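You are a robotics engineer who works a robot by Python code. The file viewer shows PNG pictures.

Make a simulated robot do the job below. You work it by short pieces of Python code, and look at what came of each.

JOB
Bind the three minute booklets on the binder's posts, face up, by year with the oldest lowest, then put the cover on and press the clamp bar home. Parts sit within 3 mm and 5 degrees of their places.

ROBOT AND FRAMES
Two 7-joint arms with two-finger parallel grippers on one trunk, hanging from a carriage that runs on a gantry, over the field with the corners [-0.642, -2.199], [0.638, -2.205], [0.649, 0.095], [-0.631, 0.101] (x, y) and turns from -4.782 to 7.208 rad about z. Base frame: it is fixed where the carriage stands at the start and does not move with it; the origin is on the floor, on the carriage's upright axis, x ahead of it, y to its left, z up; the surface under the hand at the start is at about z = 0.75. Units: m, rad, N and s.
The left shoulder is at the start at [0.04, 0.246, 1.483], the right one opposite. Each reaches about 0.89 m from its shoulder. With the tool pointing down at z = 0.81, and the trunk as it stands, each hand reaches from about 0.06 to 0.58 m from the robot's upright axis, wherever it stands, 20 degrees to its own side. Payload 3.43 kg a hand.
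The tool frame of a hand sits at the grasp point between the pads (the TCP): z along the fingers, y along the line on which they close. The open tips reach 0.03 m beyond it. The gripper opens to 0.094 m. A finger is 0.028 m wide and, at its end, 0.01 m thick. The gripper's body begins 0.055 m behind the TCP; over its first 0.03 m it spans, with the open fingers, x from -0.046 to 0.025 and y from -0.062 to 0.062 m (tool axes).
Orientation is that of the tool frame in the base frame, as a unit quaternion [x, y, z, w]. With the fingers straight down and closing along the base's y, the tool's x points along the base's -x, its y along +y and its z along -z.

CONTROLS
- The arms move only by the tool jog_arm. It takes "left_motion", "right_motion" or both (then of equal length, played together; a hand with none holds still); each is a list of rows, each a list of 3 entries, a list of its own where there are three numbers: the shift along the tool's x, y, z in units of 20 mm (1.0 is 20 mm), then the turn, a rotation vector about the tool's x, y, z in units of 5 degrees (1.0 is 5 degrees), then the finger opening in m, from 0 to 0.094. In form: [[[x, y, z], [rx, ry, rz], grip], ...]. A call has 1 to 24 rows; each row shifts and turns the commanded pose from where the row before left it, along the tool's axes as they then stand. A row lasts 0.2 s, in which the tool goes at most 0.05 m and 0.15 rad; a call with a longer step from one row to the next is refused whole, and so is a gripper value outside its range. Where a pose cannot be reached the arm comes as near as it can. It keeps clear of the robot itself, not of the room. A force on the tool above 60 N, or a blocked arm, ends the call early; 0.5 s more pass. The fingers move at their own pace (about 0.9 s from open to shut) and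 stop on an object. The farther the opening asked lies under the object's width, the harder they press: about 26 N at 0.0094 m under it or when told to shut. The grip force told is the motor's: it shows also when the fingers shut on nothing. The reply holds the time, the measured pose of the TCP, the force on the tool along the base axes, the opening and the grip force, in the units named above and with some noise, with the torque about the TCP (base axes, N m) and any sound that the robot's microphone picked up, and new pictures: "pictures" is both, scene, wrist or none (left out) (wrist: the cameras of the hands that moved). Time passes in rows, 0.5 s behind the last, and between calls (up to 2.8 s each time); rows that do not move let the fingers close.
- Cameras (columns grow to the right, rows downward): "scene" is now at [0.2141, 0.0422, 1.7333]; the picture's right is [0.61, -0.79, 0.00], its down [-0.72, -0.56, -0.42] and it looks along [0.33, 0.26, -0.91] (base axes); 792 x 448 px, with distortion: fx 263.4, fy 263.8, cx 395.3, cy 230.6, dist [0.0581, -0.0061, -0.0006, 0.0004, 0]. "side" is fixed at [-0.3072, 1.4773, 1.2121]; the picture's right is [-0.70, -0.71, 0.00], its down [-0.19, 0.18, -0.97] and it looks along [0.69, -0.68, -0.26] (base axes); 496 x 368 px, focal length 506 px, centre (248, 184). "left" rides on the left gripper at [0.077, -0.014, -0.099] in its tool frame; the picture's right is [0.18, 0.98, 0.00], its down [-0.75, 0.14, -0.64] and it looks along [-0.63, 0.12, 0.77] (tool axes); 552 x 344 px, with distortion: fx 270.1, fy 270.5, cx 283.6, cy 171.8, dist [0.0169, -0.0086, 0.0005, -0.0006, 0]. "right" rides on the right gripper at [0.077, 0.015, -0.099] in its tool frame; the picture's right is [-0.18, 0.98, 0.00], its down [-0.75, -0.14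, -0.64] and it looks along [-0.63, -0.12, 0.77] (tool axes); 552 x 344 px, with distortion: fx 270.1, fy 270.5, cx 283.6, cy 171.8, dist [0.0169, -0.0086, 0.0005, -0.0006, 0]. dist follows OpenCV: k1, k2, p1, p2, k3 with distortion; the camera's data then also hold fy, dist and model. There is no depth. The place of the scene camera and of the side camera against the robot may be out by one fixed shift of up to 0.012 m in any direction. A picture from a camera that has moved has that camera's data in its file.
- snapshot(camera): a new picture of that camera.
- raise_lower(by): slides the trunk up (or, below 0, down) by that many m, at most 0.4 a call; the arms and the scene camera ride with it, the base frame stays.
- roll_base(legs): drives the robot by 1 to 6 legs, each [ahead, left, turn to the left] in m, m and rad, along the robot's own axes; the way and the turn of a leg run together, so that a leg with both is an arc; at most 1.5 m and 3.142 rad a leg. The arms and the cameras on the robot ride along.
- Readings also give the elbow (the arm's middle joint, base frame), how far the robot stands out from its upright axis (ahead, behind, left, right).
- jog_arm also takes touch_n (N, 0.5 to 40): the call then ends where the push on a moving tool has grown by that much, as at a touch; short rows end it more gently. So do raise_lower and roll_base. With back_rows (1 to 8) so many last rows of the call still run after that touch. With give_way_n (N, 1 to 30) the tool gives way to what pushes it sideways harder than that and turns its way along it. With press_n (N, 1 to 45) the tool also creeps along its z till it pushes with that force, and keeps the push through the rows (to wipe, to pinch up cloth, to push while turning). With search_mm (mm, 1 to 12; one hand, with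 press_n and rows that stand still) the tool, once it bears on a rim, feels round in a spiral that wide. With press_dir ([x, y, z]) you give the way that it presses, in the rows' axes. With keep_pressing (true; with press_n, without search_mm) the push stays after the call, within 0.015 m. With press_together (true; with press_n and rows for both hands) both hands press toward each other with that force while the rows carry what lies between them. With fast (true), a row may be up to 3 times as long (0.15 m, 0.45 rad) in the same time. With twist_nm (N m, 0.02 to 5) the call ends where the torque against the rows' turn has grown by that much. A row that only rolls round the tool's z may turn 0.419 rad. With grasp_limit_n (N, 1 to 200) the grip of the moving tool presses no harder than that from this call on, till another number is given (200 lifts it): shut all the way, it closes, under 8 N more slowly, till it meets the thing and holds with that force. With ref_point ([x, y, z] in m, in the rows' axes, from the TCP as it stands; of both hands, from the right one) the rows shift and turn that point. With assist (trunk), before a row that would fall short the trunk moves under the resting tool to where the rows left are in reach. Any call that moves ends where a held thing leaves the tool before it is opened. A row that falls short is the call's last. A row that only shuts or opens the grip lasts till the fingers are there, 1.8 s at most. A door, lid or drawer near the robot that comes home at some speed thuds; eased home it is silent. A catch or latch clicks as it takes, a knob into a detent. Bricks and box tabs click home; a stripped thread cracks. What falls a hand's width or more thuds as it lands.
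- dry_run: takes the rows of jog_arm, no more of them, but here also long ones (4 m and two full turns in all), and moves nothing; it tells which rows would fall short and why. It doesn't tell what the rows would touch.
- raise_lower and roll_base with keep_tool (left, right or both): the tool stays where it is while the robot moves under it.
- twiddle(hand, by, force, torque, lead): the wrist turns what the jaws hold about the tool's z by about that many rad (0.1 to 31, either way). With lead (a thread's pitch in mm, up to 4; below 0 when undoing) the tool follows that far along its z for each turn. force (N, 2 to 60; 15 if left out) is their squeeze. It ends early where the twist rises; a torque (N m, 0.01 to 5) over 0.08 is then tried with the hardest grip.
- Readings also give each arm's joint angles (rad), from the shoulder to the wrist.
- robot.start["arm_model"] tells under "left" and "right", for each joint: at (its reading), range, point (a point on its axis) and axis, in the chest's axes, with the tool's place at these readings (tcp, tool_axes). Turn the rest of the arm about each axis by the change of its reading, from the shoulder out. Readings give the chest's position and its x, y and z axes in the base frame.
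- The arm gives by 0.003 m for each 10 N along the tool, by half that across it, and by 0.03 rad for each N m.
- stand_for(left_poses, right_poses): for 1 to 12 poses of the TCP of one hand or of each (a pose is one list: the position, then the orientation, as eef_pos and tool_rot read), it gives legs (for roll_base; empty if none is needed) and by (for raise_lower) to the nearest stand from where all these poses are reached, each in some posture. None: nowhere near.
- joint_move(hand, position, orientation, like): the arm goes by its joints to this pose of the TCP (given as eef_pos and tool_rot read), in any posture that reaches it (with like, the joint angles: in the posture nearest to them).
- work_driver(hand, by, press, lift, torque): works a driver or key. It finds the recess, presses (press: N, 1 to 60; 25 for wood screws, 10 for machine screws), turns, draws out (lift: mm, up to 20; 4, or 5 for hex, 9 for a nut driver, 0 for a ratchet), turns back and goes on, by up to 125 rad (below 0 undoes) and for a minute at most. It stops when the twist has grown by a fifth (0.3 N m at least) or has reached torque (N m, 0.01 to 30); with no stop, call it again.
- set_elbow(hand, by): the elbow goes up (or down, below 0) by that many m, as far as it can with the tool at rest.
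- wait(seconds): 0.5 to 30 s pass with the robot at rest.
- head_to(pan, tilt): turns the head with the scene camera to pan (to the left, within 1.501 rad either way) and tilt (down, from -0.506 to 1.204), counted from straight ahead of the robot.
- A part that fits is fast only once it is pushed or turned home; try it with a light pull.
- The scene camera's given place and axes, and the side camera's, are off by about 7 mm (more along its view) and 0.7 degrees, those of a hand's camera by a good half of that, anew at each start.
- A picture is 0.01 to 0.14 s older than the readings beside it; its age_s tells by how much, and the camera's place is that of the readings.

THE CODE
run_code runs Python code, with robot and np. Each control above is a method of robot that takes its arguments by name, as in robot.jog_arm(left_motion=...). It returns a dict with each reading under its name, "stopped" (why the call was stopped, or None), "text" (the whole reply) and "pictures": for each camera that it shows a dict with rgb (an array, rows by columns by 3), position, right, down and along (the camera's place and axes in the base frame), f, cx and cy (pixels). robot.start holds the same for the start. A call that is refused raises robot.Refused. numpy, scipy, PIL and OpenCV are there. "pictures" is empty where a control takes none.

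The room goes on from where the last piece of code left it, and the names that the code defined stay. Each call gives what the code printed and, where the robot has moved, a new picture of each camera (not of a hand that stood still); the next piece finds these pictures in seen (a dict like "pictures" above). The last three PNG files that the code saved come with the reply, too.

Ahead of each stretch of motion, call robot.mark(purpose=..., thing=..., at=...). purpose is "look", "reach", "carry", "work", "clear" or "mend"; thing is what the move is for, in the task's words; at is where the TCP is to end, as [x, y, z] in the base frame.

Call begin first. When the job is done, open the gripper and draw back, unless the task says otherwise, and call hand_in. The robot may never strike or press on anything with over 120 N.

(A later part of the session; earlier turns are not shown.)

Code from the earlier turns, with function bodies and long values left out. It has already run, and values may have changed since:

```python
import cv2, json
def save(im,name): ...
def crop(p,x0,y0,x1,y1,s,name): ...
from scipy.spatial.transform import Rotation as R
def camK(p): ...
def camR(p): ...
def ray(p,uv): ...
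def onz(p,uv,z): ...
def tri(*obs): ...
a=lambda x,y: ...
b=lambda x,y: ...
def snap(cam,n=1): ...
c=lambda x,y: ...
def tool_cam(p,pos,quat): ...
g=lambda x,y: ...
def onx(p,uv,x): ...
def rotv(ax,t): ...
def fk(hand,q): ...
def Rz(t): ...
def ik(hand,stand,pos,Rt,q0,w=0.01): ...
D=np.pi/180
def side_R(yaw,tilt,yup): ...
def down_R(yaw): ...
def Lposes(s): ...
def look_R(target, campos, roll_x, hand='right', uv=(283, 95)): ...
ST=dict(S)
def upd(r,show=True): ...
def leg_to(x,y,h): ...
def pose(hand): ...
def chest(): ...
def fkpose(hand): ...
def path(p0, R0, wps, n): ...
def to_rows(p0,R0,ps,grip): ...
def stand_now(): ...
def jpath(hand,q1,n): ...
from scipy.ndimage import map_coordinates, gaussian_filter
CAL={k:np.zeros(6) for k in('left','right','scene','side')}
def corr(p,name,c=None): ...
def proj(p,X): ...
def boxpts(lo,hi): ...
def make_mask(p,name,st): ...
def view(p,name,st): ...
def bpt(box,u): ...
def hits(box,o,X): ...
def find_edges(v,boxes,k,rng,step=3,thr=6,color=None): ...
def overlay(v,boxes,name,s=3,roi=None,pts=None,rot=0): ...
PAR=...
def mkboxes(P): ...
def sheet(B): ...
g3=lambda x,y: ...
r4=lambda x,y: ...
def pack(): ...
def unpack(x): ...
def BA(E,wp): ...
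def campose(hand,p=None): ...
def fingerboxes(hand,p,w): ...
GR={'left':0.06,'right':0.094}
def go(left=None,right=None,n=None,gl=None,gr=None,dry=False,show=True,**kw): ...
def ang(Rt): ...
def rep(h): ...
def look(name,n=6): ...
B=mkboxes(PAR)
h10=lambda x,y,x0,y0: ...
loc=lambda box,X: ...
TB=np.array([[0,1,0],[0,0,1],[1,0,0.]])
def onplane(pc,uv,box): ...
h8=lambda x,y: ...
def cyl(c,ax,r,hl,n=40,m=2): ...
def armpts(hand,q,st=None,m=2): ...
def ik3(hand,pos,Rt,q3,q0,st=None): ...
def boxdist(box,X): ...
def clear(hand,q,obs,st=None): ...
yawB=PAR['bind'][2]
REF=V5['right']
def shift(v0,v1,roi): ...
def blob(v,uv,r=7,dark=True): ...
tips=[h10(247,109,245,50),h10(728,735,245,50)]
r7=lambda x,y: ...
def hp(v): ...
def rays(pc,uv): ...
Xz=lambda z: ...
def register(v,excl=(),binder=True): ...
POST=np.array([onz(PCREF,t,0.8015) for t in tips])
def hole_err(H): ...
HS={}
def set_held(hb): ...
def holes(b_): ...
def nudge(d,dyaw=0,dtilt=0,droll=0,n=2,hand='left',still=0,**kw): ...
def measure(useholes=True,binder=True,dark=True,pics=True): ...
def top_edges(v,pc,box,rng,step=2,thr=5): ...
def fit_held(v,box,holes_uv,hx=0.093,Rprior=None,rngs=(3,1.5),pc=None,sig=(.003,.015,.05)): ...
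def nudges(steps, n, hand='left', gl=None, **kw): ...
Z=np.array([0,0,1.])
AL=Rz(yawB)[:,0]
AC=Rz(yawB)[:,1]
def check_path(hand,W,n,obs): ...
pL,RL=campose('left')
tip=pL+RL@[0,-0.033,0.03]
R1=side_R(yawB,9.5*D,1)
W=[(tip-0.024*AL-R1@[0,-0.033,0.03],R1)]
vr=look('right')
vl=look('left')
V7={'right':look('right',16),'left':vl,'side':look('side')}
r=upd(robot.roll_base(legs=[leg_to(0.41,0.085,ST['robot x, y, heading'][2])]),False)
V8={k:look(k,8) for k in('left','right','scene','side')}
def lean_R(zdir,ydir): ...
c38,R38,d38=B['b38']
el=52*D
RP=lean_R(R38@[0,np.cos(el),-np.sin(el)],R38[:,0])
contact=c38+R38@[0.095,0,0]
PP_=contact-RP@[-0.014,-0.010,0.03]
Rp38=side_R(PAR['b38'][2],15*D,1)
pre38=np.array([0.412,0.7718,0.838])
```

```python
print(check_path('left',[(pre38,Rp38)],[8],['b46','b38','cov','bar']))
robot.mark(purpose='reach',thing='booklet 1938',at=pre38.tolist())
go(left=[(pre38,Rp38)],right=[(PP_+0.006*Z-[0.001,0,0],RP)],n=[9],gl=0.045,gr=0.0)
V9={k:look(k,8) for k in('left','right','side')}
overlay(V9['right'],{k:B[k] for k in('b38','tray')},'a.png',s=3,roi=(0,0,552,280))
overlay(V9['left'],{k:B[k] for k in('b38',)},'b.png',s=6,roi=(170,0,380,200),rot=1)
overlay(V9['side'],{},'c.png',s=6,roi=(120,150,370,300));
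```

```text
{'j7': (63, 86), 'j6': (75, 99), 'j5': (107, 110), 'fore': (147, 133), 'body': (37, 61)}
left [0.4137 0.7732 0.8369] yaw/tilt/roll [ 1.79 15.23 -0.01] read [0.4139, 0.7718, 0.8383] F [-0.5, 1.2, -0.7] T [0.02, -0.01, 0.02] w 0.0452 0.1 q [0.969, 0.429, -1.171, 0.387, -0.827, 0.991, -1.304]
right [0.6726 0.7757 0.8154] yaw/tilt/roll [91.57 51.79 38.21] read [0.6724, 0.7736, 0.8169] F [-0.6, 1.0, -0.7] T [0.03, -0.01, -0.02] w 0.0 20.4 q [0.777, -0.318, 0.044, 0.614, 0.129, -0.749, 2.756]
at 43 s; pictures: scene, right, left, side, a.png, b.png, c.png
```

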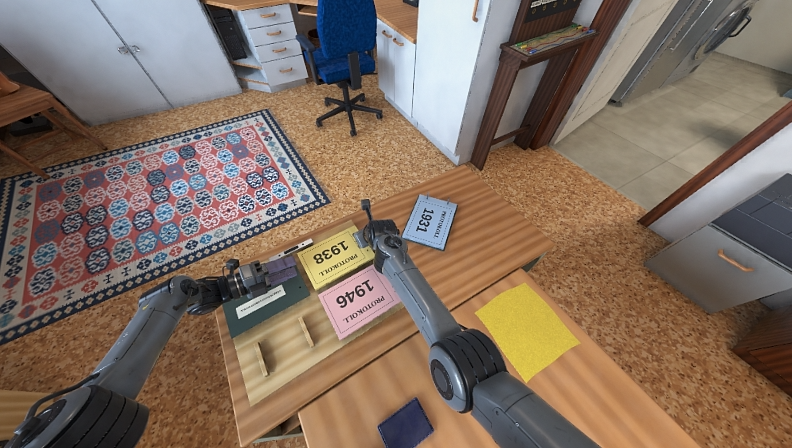

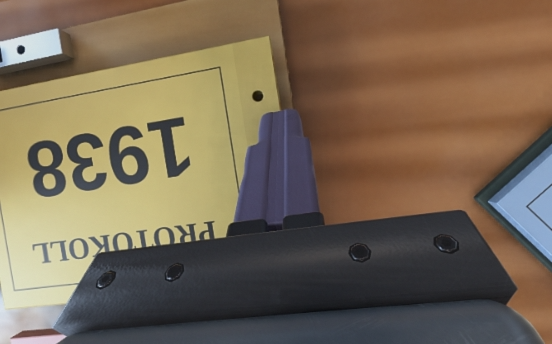

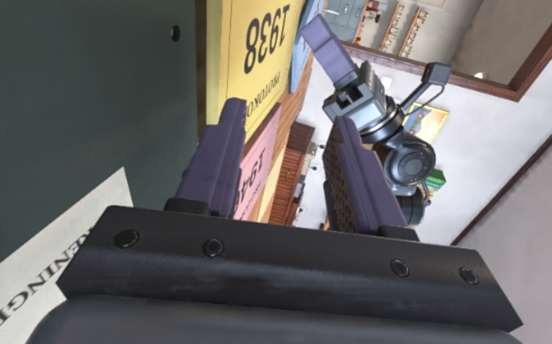

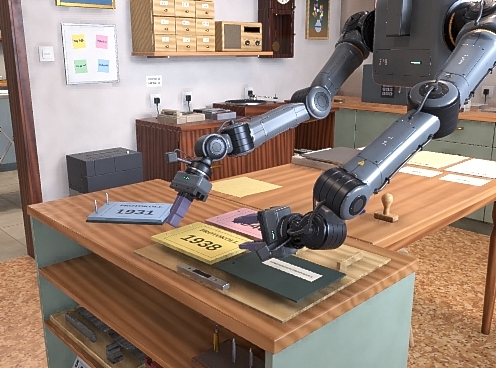

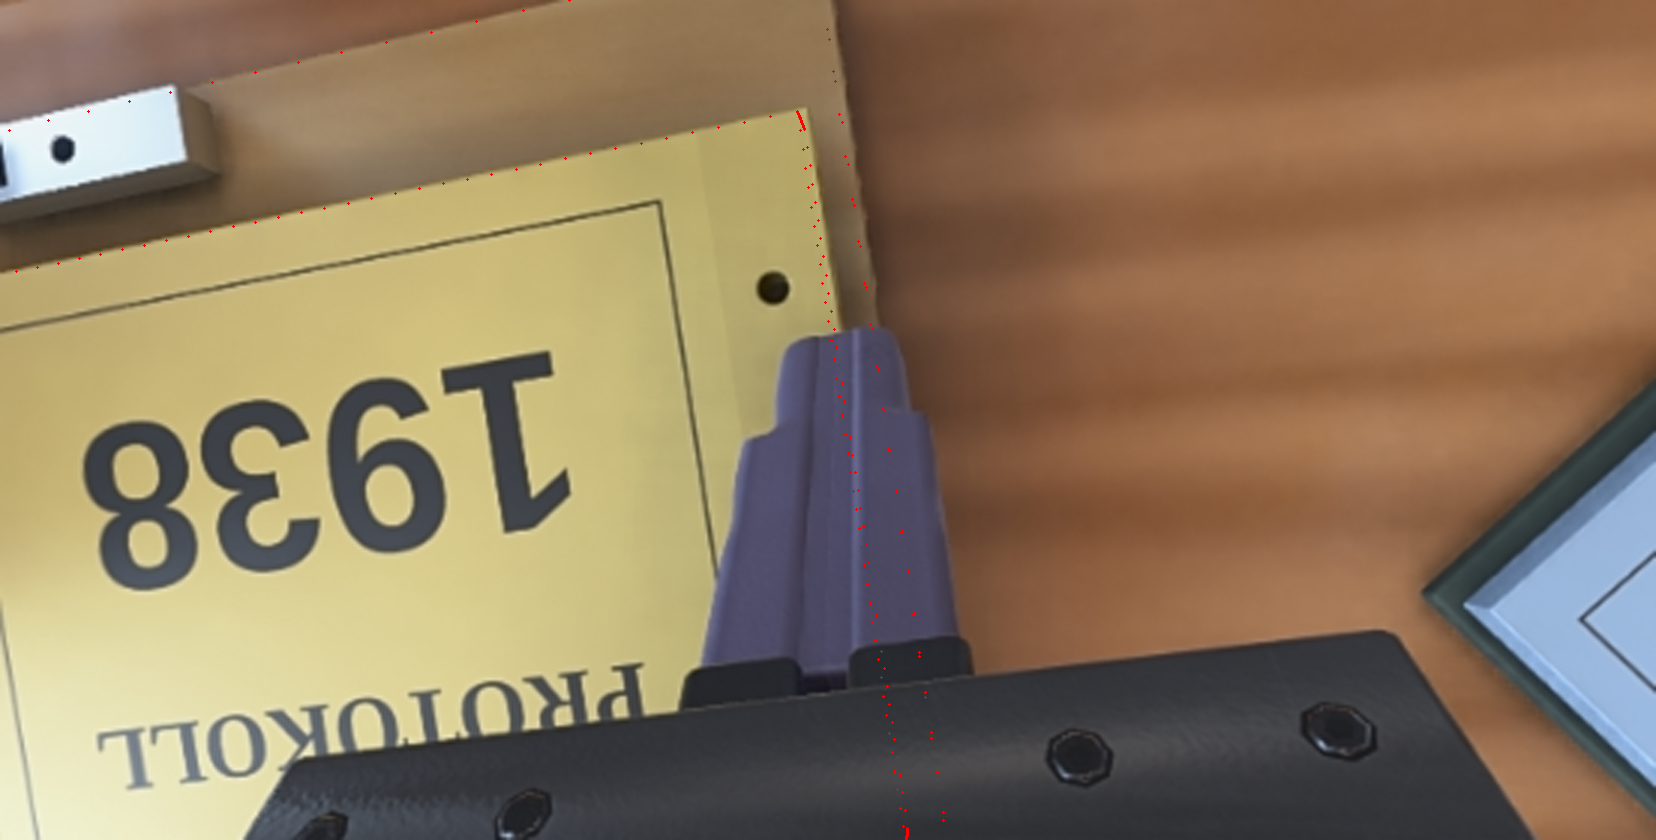

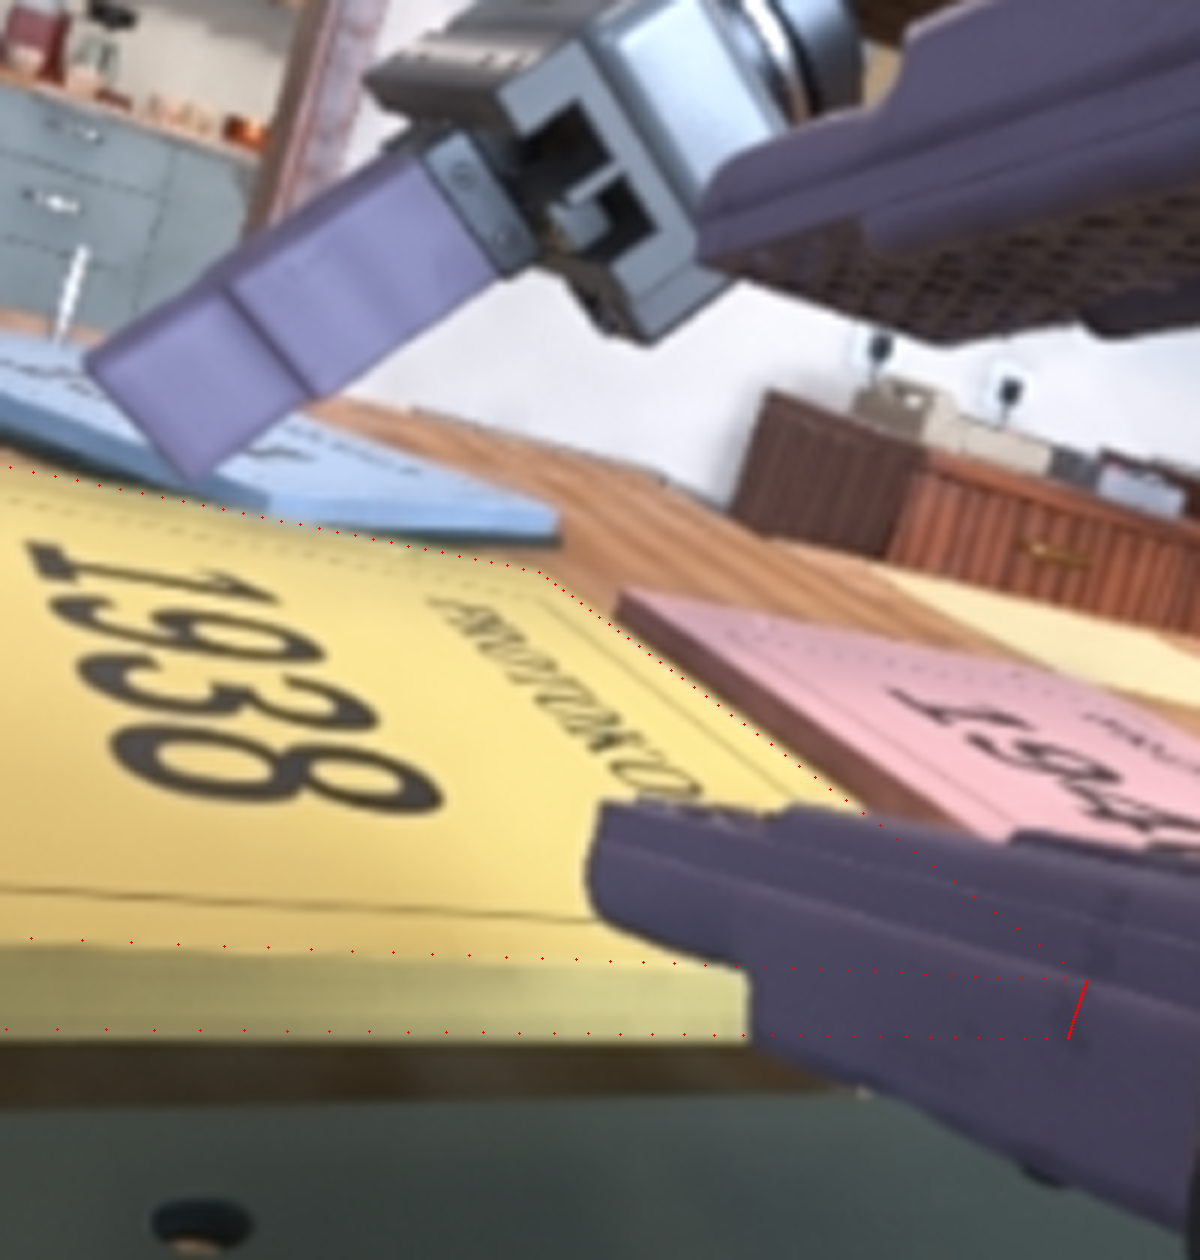

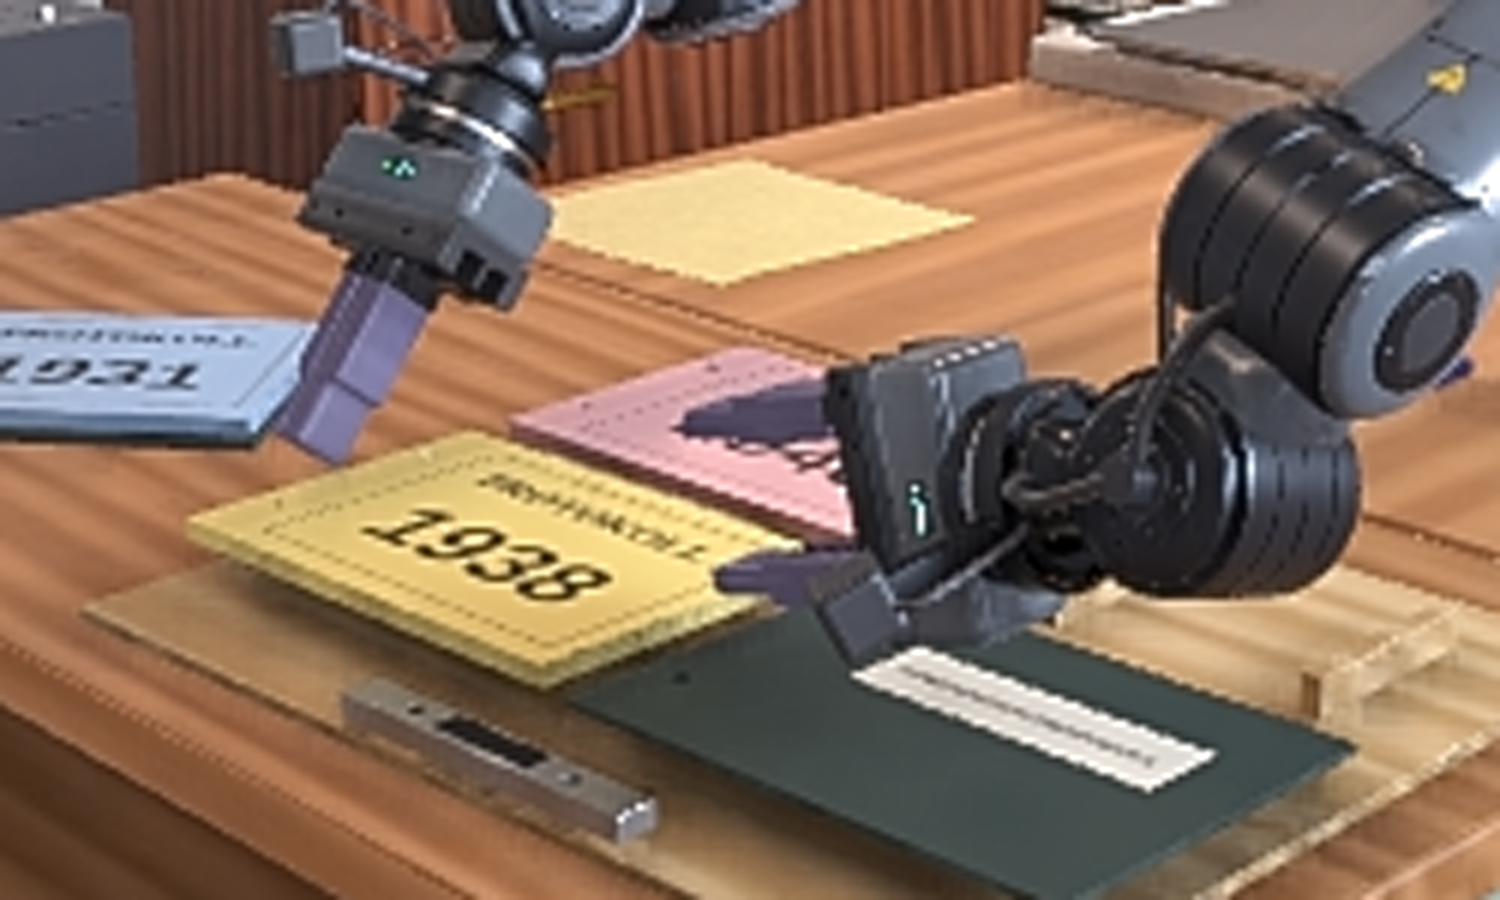

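```python
go(left=[((0.463,0.7735,0.8185),Rp38)],n=[4],dry=True)
pR,RR=campose('right')
robot.mark(purpose='work',thing='booklet 1938',at=(pR+[-0.0015,0,-0.013]).tolist())
go(right=[(pR+[-0.0025,0,-0.003],RR),(pR+[-0.0015,0,-0.013],RR)],n=[1,6],touch_n=12)
V10={k:look(k,8) for k in('left','right','side')}
def tilted(box,th,piv=0.064,dx=0):
    c_,Rm,dm=box;pv=c_+Rm@[piv,0,-dm[2]];R2=Rm@rotv((0,1,0),th);return (pv+R2@[-piv+dx,0,dm[2]],R2,dm)
tb=tilted(B['b38'],15*D)
overlay(V10['right'],{'b':tb},'a.png',s=3,roi=(0,0,552,280))
overlay(V10['left'],{'b':tb},'b.png',s=6,roi=(170,0,380,200),rot=1);
```

```text
DRY: every row is in reach
right [0.6697 0.7744 0.8052] yaw/tilt/roll [91.66 51.67 38.33] read [0.6695, 0.7735, 0.8065] F [0.1, -1.4, 3.8] T [-0.03, 0.01, 0.0] w 0.0 20.5 q [0.794, -0.314, 0.056, 0.552, 0.12, -0.702, 2.758]
at 45 s; pictures: scene, right, side, a.png, b.png
```

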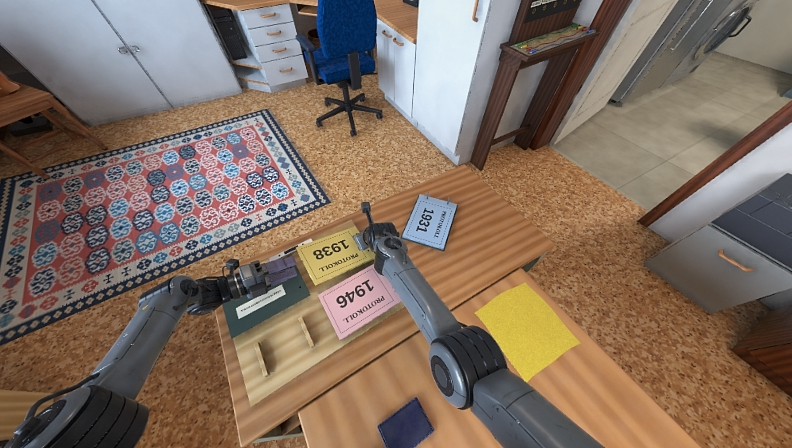

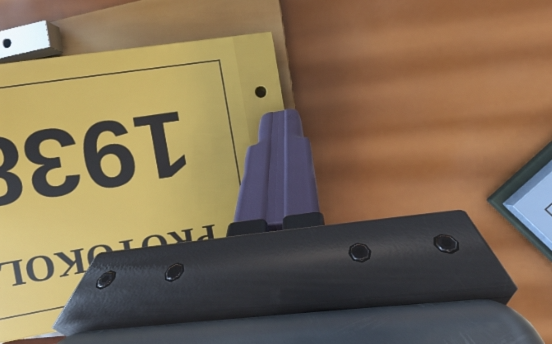

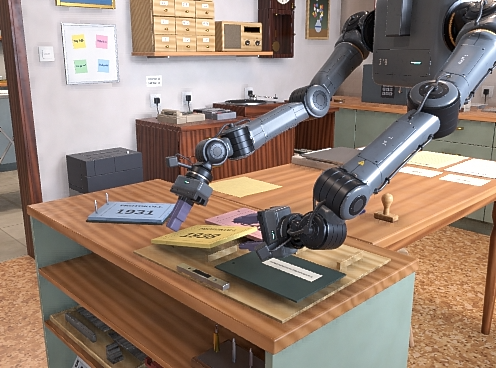

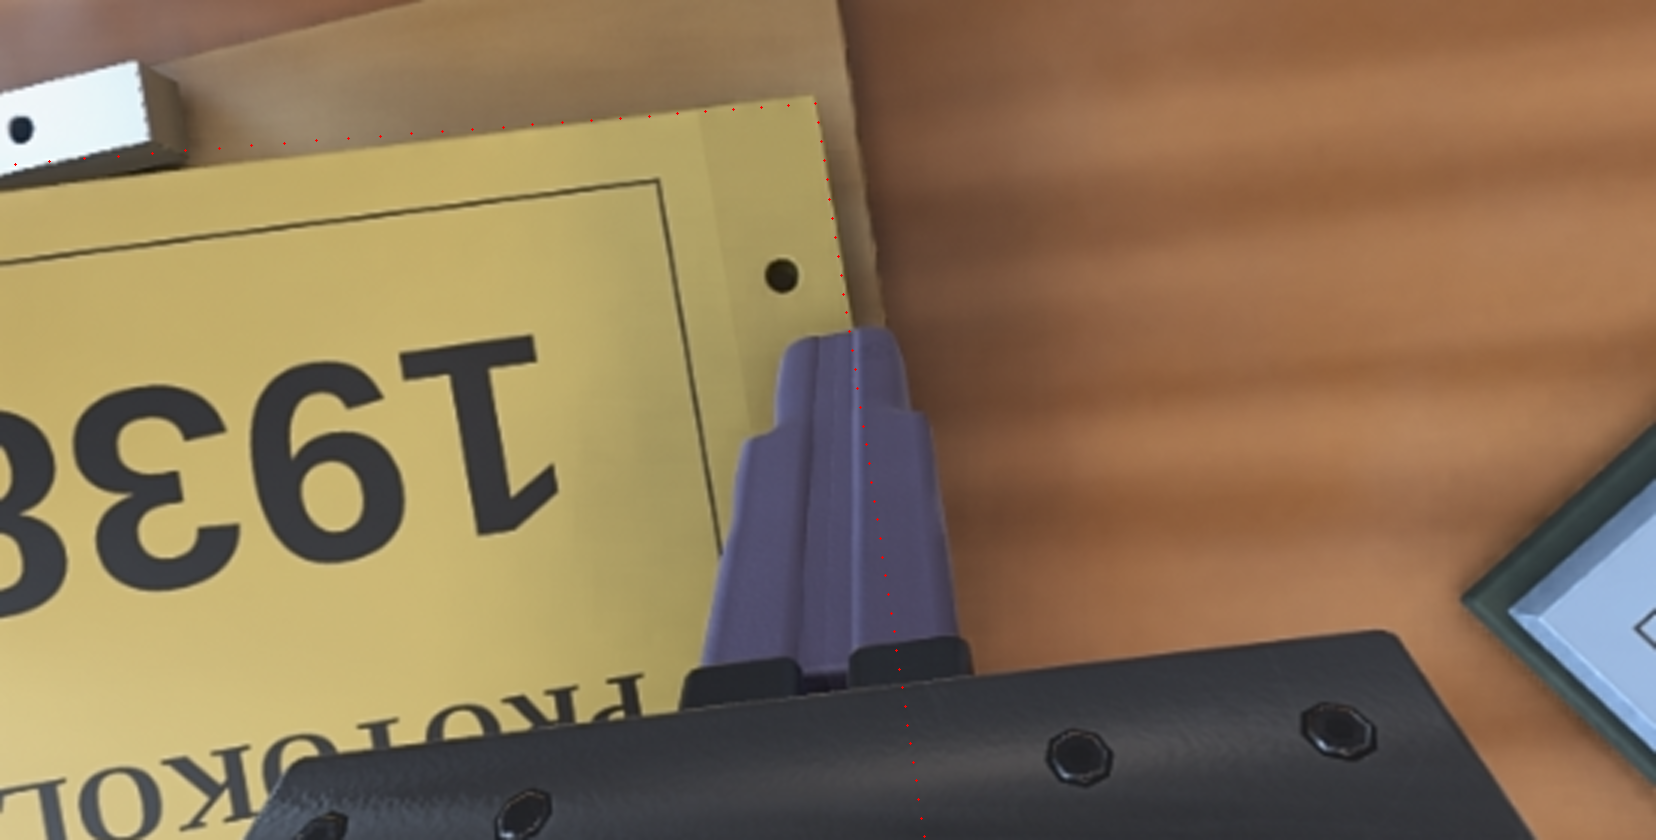

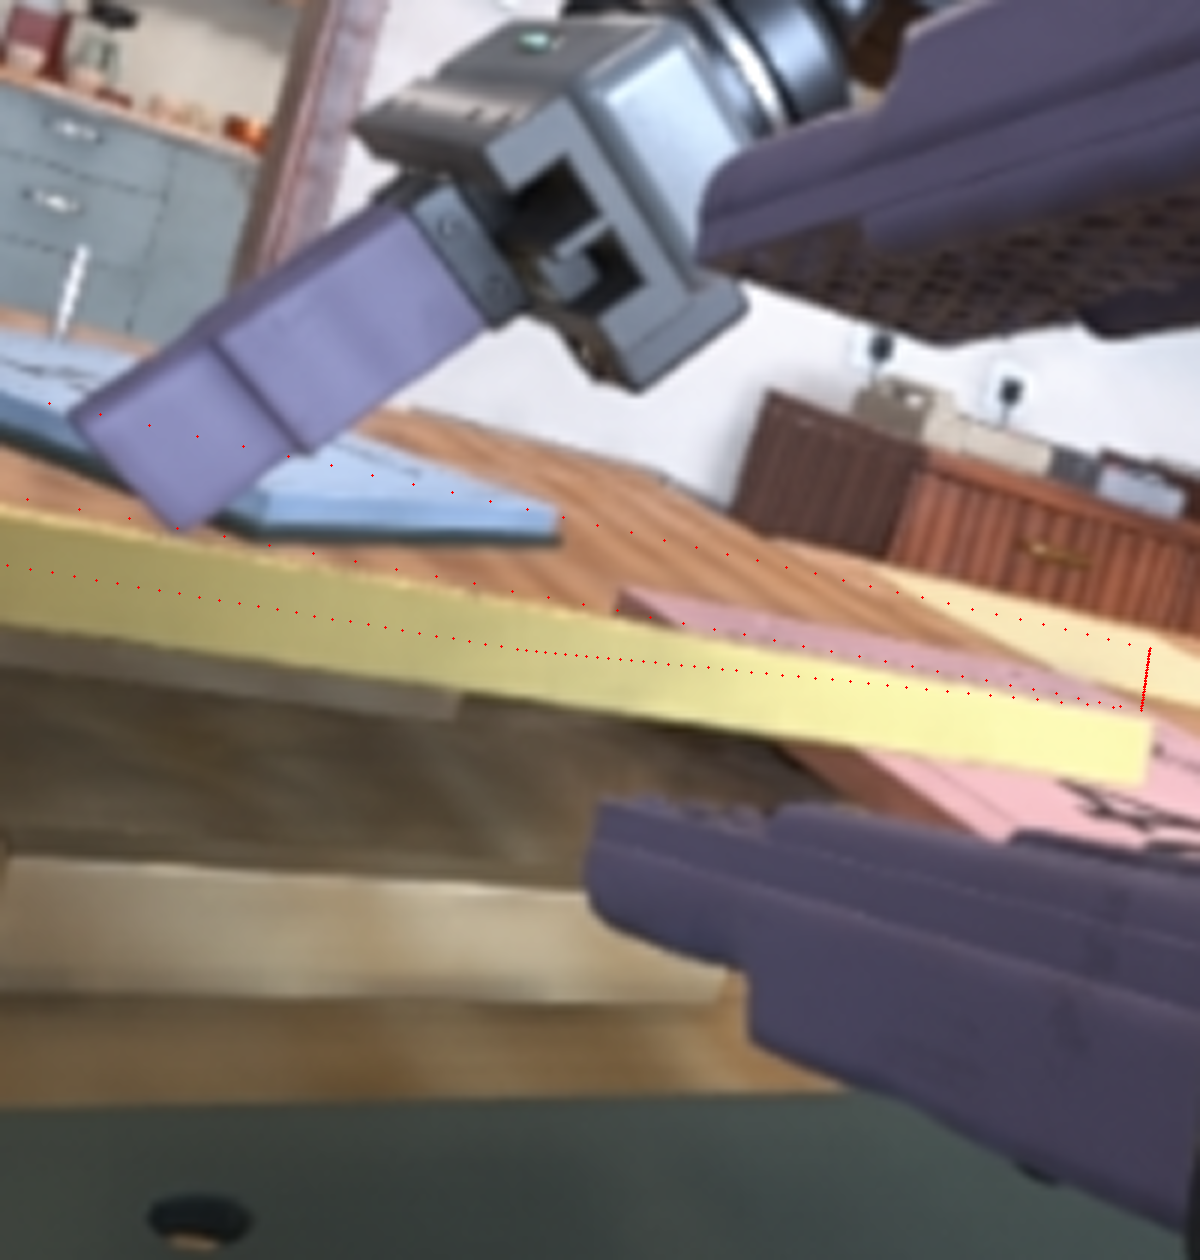

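```python
robot.mark(purpose='reach',thing='booklet 1938',at=[0.4645,0.7735,0.819])
go(left=[((0.4645,0.7735,0.819),Rp38)],n=[5])
v=look('left');overlay(v,{'b':tilted(B['b38'],11.7*D)},'a.png',s=5,roi=(170,0,380,220),rot=1);print(clear('left',ST['left_joint angles'],['cov','b46']))
```

```text
left [0.4633 0.7726 0.8192] yaw/tilt/roll [ 1.84 14.53  0.07] read [0.4645, 0.7712, 0.8194] F [0.4, 0.8, 0.5] T [0.01, 0.02, 0.0] w 0.0452 0.0 q [0.981, 0.286, -1.337, 0.257, -0.538, 1.084, -1.07]
{'j7': (40, 64), 'j6': (45, 69), 'j5': (118, 142), 'fore': (147, 171), 'body': (15, 39)}
at 47 s; pictures: scene, left, side, a.png
```

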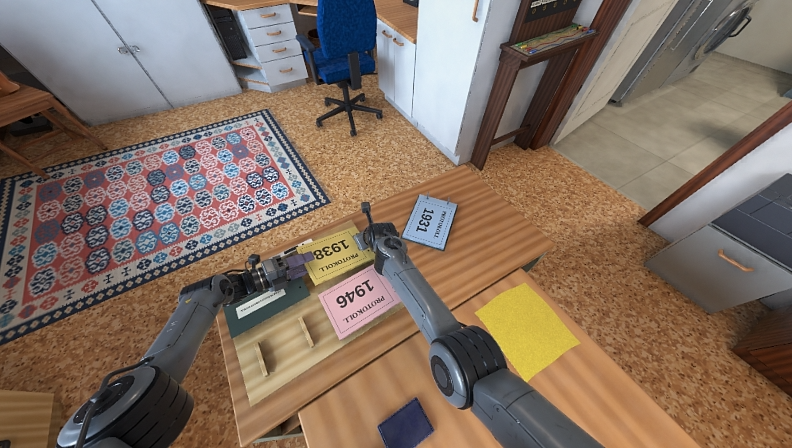

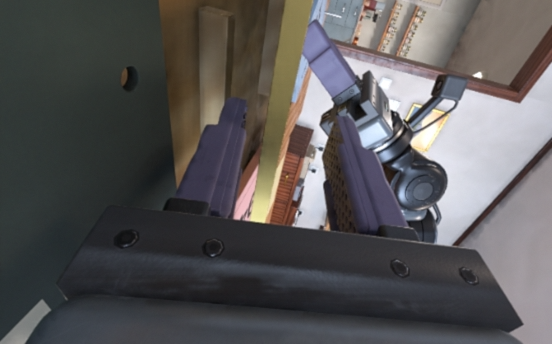

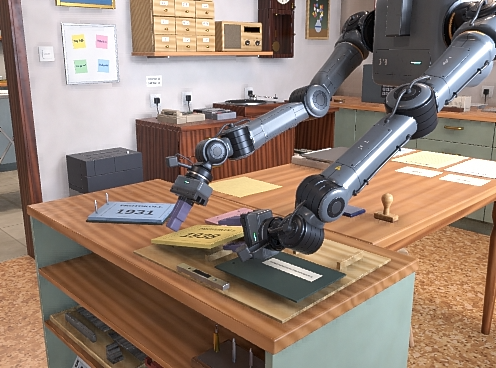

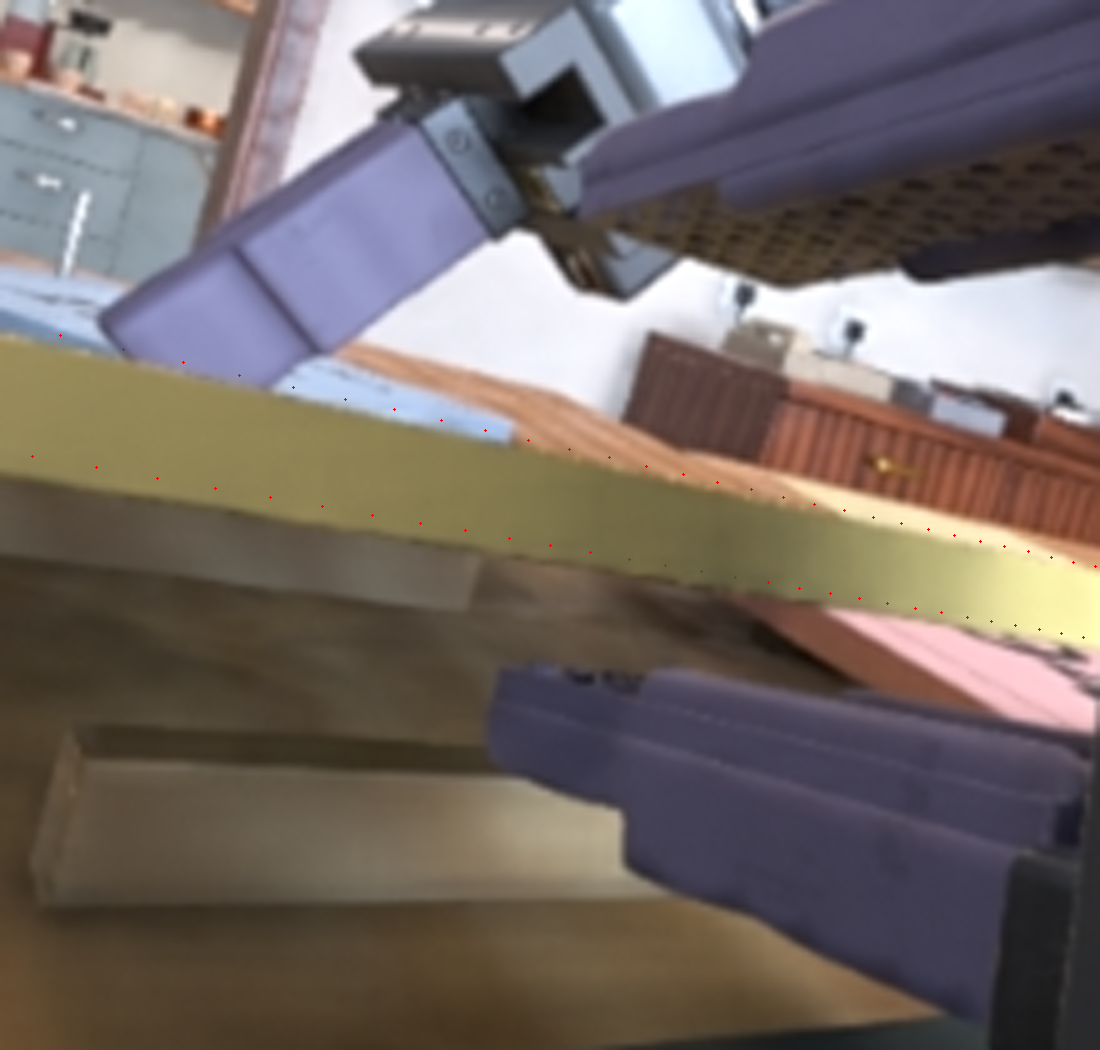

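```python
r=upd(robot.jog_arm(left_motion=[[[0,0,0],[0,0,0],0.0]]*2),False);GR['left']=0;rep('left');rep('right')
OBS_REL=(np.array([0.7962,0.7053,0.8863]),campose('right',V8['right']['p'])[1])
if 0.006<ST['left_width']<0.011:
    pL,RL=campose('left');pR,RR=campose('right')
    robot.mark(purpose='carry',thing='booklet 1938',at=[0.837,0.676,0.802])
    Rmid=RR@R.from_rotvec(R.from_matrix(RR.T@OBS_REL[1]).as_rotvec()*0.35).as_matrix()
    WL=[(pL+0.004*Z,RL),((0.47,0.765,0.85),side_R(3*D,10*D,1)),((0.605,0.662,0.86),side_R(38*D,8*D,1))]
    WR=[(pR+[0.045,-0.025,0.05],Rmid),OBS_REL,OBS_REL]
    print(check_path('left',WL,[3,3,7],['b46','cov']))
    go(left=WL,right=WR,n=[3,3,7],gr=[0,0]+[0.094]*11)
```

```text
left [0.4634 0.7741 0.8199] yaw/tilt/roll [ 1.93 14.56  0.2 ] read [0.4644, 0.7719, 0.8188] F [-1.8, -0.7, -0.3] T [-0.01, 0.06, 0.02] w 0.0085 25.6 q [0.981, 0.288, -1.332, 0.26, -0.545, 1.08, -1.077]
right [0.6704 0.775  0.8047] yaw/tilt/roll [91.32 51.69 38.31] read [0.6704, 0.7749, 0.805] F [2.2, 1.2, 1.9] T [0.02, -0.09, 0.0] w 0.0 20.3 q [0.796, -0.314, 0.054, 0.545, 0.124, -0.696, 2.759]
{'j7': (42, 66), 'j6': (47, 71), 'j5': (81, 107), 'fore': (131, 145), 'body': (17, 41)}
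left [0.6062 0.659  0.8592] yaw/tilt/roll [38.03  8.55 -0.04] read [0.6073, 0.6597, 0.8599] F [0.2, -0.6, -2.6] T [-0.15, 0.18, 0.01] w 0.0085 26.4 q [0.192, 0.106, -0.497, 1.407, -0.113, -0.086, -1.391]
right [0.7951 0.7046 0.8866] yaw/tilt/roll [100.76  30.73  59.06] read [0.7956, 0.7037, 0.8853] F [0.3, -0.5, -0.2] T [-0.02, 0.0, 0.03] w 0.0931 0.0 q [0.51, -0.218, 0.44, 1.197, -0.616, -0.82, 2.726]
at 52 s; pictures: scene, right, left, side
```

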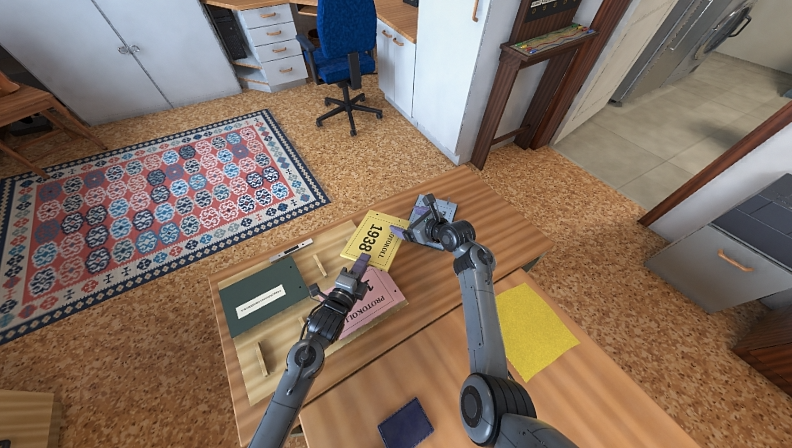

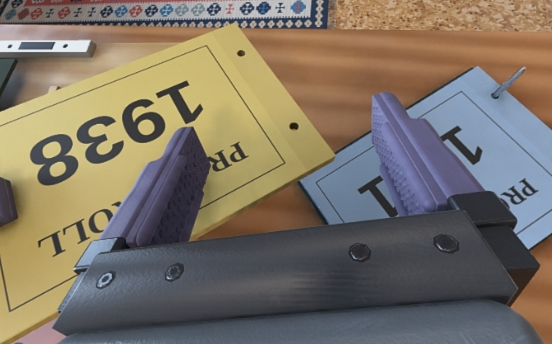

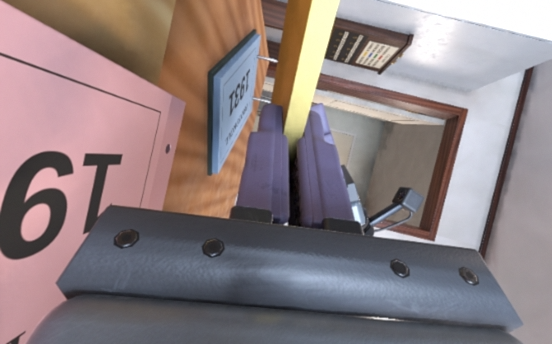

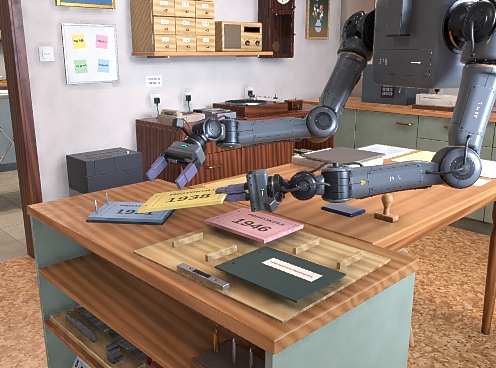

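```python
def find_posts(v,guess):
    pc=register(v,[],False);uv=[blob(v,u,3.5,False)[0] for u in guess];print(uv)
    P=np.array([onz(pc,u+[0.05,-0.38],0.8015) for u in uv]);print('posts',P,np.linalg.norm(P[0]-P[1]));return P,pc
POST0=POST.copy()
POST,pc7=find_posts(V7['right'],[(235+210/7-.5,15+337/7-.5),(235+542/7-.5,15+775/7-.5)]);print(POST-POST0)
b31=(POST.mean(0)*[1,1,0]+[0,0,0.763]-0.093*AL,Rz(yawB),(.21,.148,.009));b31,H=fit_held(V7['right'],b31,None,pc=pc7,sig=(.003,.003,.05));print(H)
x0,y0,h0=ST['robot x, y, heading']
r=upd(robot.roll_base(legs=[leg_to(x0+0.214,y0,h0)]),False);print(r['stopped'],ST['robot x, y, heading']);rep('left');rep('right')
pL,RL=campose('left');HS['box']=(pL+RL@[0,0.0045,0.110],RL@TB,(.21,.148,.009))
v=look('right');overlay(v,{'h':HS['box']},'c.png',s=3,roi=(0,0,552,280),pts=holes(HS['box']));
```

```text
reg 3818 0 [ 0.     -0.0006  0.0002 -0.0001  0.0003  0.0015] 0.5
[array([262.4388,  64.183 ]), array([310.5692, 125.4062])]
posts [[0.9654 0.8359 0.8015]
 [1.016  0.7754 0.8015]] 0.07888841416386878
[[-0.0039 -0.0037  0.    ]
 [-0.0034 -0.002   0.    ]]
 fit: n 246 med 0.04 bias 0.08 holes res [ 0.01  0.01  0.01 -0.01] ang [38.85  0.03 -0.03]
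[[0.9664 0.837  0.7632]
 [1.0166 0.7747 0.7632]]
None [0.6174, 0.0851, 1.233]
left [0.8208 0.6601 0.8612] yaw/tilt/roll [38.    8.28 -0.02] read [0.8201, 0.6587, 0.8612] F [0.1, 0.2, -1.7] T [-0.13, 0.17, 0.03] w 0.0085 26.1 q [0.19, 0.108, -0.497, 1.407, -0.113, -0.08, -1.393]
right [1.0098 0.706  0.8857] yaw/tilt/roll [100.79  30.76  59.03] read [1.0091, 0.7041, 0.8868] F [0.0, -0.6, 1.2] T [0.01, 0.0, -0.01] w 0.0931 0.0 q [0.51, -0.218, 0.44, 1.197, -0.616, -0.82, 2.726]
at 54 s; pictures: scene, right, left, side, c.png
```

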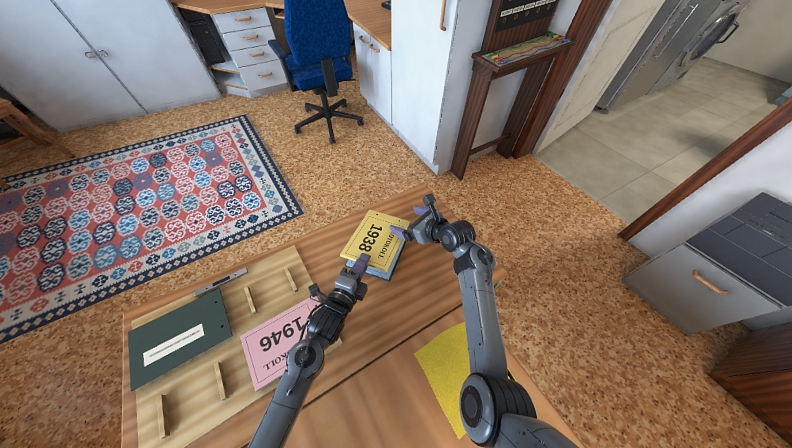

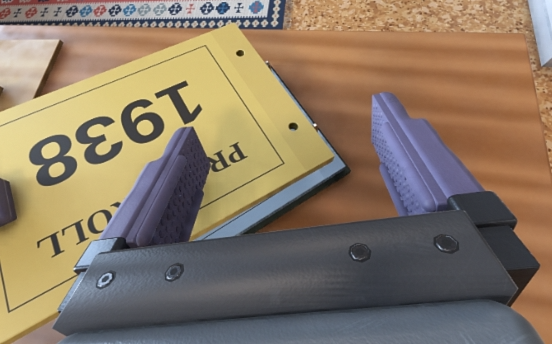

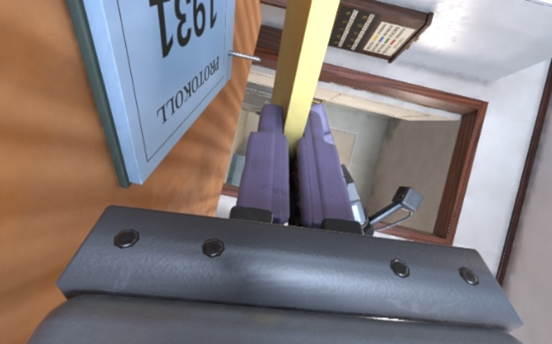

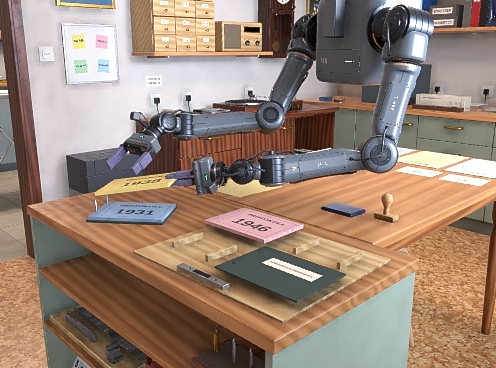

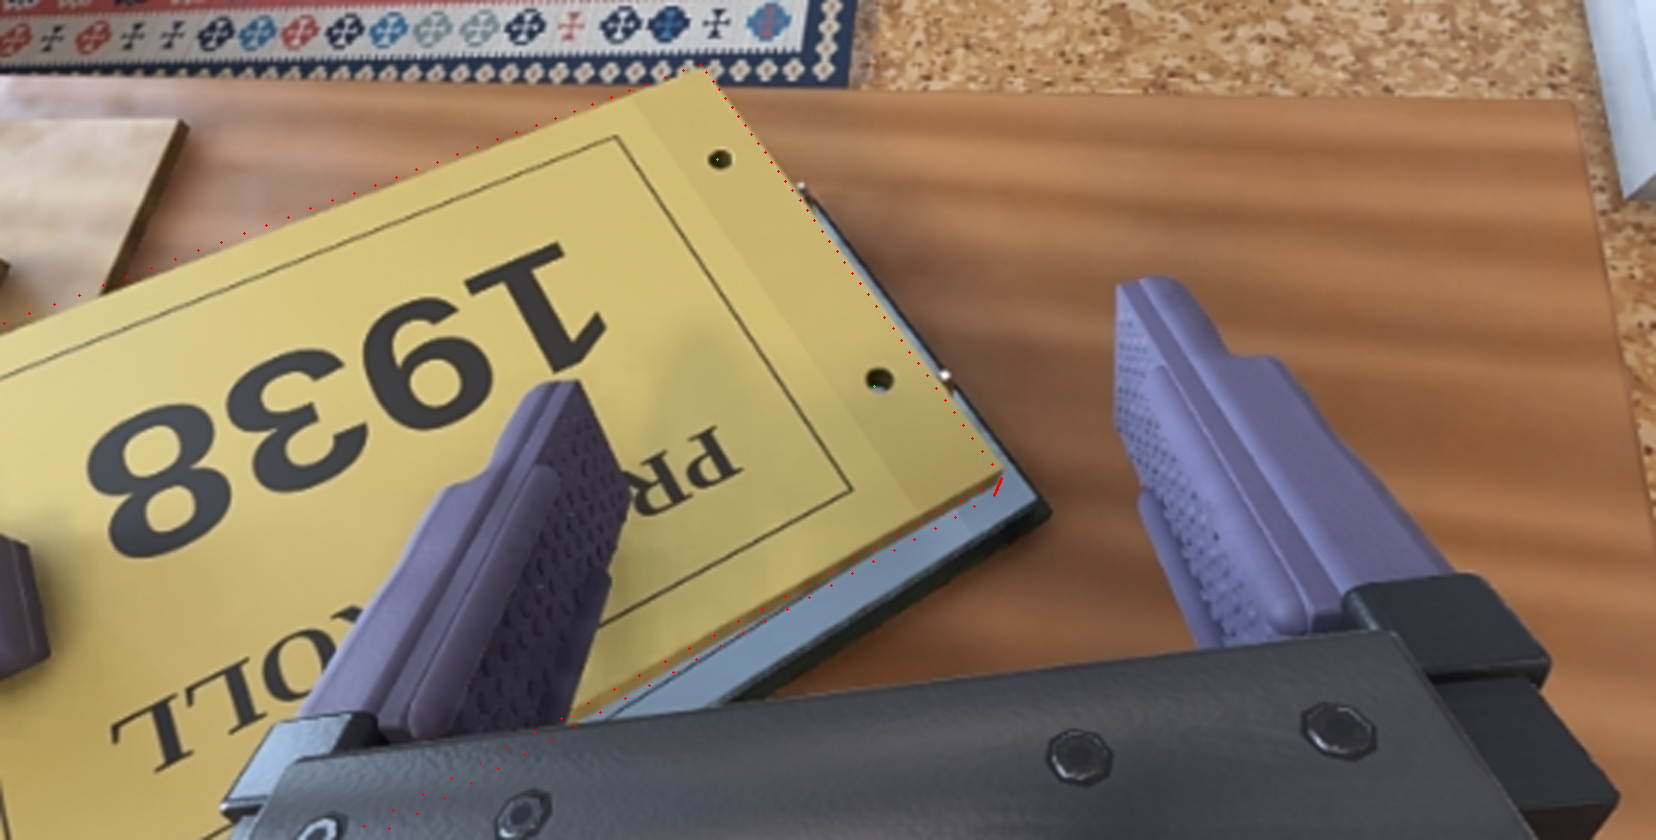

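```python
def spark(v,uv,r=2.5):
    g=v['p']['rgb'].astype(float).min(2);uv=np.array(uv,float)
    for it in range(3):
        t=np.arange(-r,r+.01,.1);X,Y=np.meshgrid(uv[0]+t,uv[1]+t);I=map_coordinates(g,[Y,X],order=3);w=np.clip(I-(I.max()-35),0,None);uv=np.array([(X*w).sum(),(Y*w).sum()])/w.sum()
    return uv
OFF=[np.array(t)-spark(REF,t) for t in tips];print(OFF)
def find_posts(v,guess,excl=()):
    pc=register(v,excl,False);uv=[spark(v,u)+o for u,o in zip(guess,OFF)]
    P=np.array([onz(pc,u,0.8015) for u in uv]);print('posts',P[:,:2].ravel(),np.linalg.norm(P[0]-P[1]).round(4),'yaw',np.arctan2(*(P[0]-P[1])[1::-1])/D-90);return P,pc
POST,pc7=find_posts(V7['right'],[(235+210/7-.5,15+337/7-.5),(235+542/7-.5,15+775/7-.5)])
v=look('right',12);Pn,_=find_posts(v,[g3(801,187),g3(945,374)],[HS['box']])
e,dy=measure(binder=False,pics=False);pL,RL=campose('left');print((holes(HS['box'])-pL)@RL)
```

```text
[array([ 0.0988, -0.3422]), array([-0.0178, -0.3841])]
 reg 3818 0 [ 0.     -0.0006  0.0002 -0.0001  0.0003  0.0015] 0.5
posts [0.9668 0.8375 1.0172 0.7756] 0.0798 yaw 39.11509318385339
 reg 3359 0 [-0.0007  0.0003  0.0002 -0.0008 -0.0014 -0.0002] 0.67
posts [0.9672 0.8381 1.0172 0.7756] 0.08 yaw 38.64656548524681
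 reg 3359 0 [-0.0007  0.0003  0.0002 -0.0008 -0.0014 -0.0002] 0.67
 blobs [np.float64(7.0), np.float64(8.33)]
 fit: n 303 med 0.08 bias 0.13 holes res [ 0.01 -0.51  0.58 -1.18] ang [38.91  8.49 -1.49]
 mid-hole to post (mm) [13.05 21.51] along/across [23.64  8.58] dyaw -0.02 top z [0.8351 0.8372]
[[ 0.0412  0.0031  0.2031]
 [-0.0387  0.0054  0.2044]]
at 54 s; pictures: none, as the robot has not moved
```

```python
def blob(v,uv,r=7,dark=True):
    im=v['p']['rgb'].astype(float);uv=np.array(uv,float)
    for it in range(4):
        t=np.arange(-r,r+.01,.25);X,Y=np.meshgrid(uv[0]+t,uv[1]+t);I=np.stack([map_coordinates(im[...,k],[Y,X],order=1) for k in range(3)],2);rr=np.hypot(X-uv[0],Y-uv[1])
        bg=np.median(I[(rr>r-1.5)&(rr<r)],0);d=np.linalg.norm(I-bg,axis=2);d[rr>r]=0
        m=(d>0.42*np.median(d[d>0.4*d.max()])).astype(np.uint8);hull=cv2.convexHull(cv2.findNonZero(m));cv2.fillConvexPoly(m,hull,1);m=m>0;uv=np.array([X[m].mean(),Y[m].mean()])
    return uv,round(float(2*np.sqrt(m.sum()/16/np.pi)),2)
POST=(POST+Pn)/2
HS['box']=(pL+RL@[0,0.0045,0.110]-0.002*Z,RL@TB,(.21,.148,.009))
HS['box'],_=fit_held(HS['v'],HS['box'],None,pc=HS['pc'],Rprior=RL@TB,rngs=(6,3,1.5))
e,dy=measure(binder=False,pics=False);print((holes(HS['box'])-pL)@RL)
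```

```text
fit: n 298 med 0.08 bias 0.08 holes res [ 0.01 -0.02 -0.02  0.  ] ang [38.91  8.49 -1.51]
 reg 3427 0 [-0.0007  0.0003  0.0002 -0.0008 -0.0014 -0.0002] 0.68
 blobs [7.29, 8.68]
 fit: n 302 med 0.08 bias 0.14 holes res [ 0.04 -0.5   0.56 -1.29] ang [38.91  8.49 -1.46]
 mid-hole to post (mm) [13.15 21.63] along/across [23.8   8.61] dyaw -0.25 top z [0.835  0.8371]
[[ 0.0412  0.0031  0.2031]
 [-0.0387  0.0053  0.2044]]
at 54 s; pictures: none, as the robot has not moved
```

```python
def ov2(name,s=5,roi=(150,10,380,250),box=None):
    v=dict(HS['v']);v['p']=dict(HS['pc']);v['name']='none';CAL['none']=np.zeros(6);box=box or HS['box']
    overlay(v,{'h':box},name,s=s,roi=roi,pts=np.vstack([holes(box),POST]));del CAL['none']
ov2('a.png',s=6)
hu=np.array([blob(HS['v'],u)[0] for u in proj(HS['pc'],holes(HS['box']))])
for z in(0.830,0.832,0.834,0.836):
    X=np.array([onz(HS['pc'],t,z) for t in hu]);print(z,X[:,:2].ravel(),np.linalg.norm(X[0]-X[1]))
```

```text
0.83 [0.952  0.8207 1.0034 0.7573] 0.08153346581017605
0.832 [0.9529 0.8189 1.0036 0.7563] 0.08058513260328447
0.834 [0.9538 0.817  1.0039 0.7552] 0.07963679939639284
0.836 [0.9546 0.8152 1.0042 0.7541] 0.07868846618950126
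at 54 s; pictures: a.png
```

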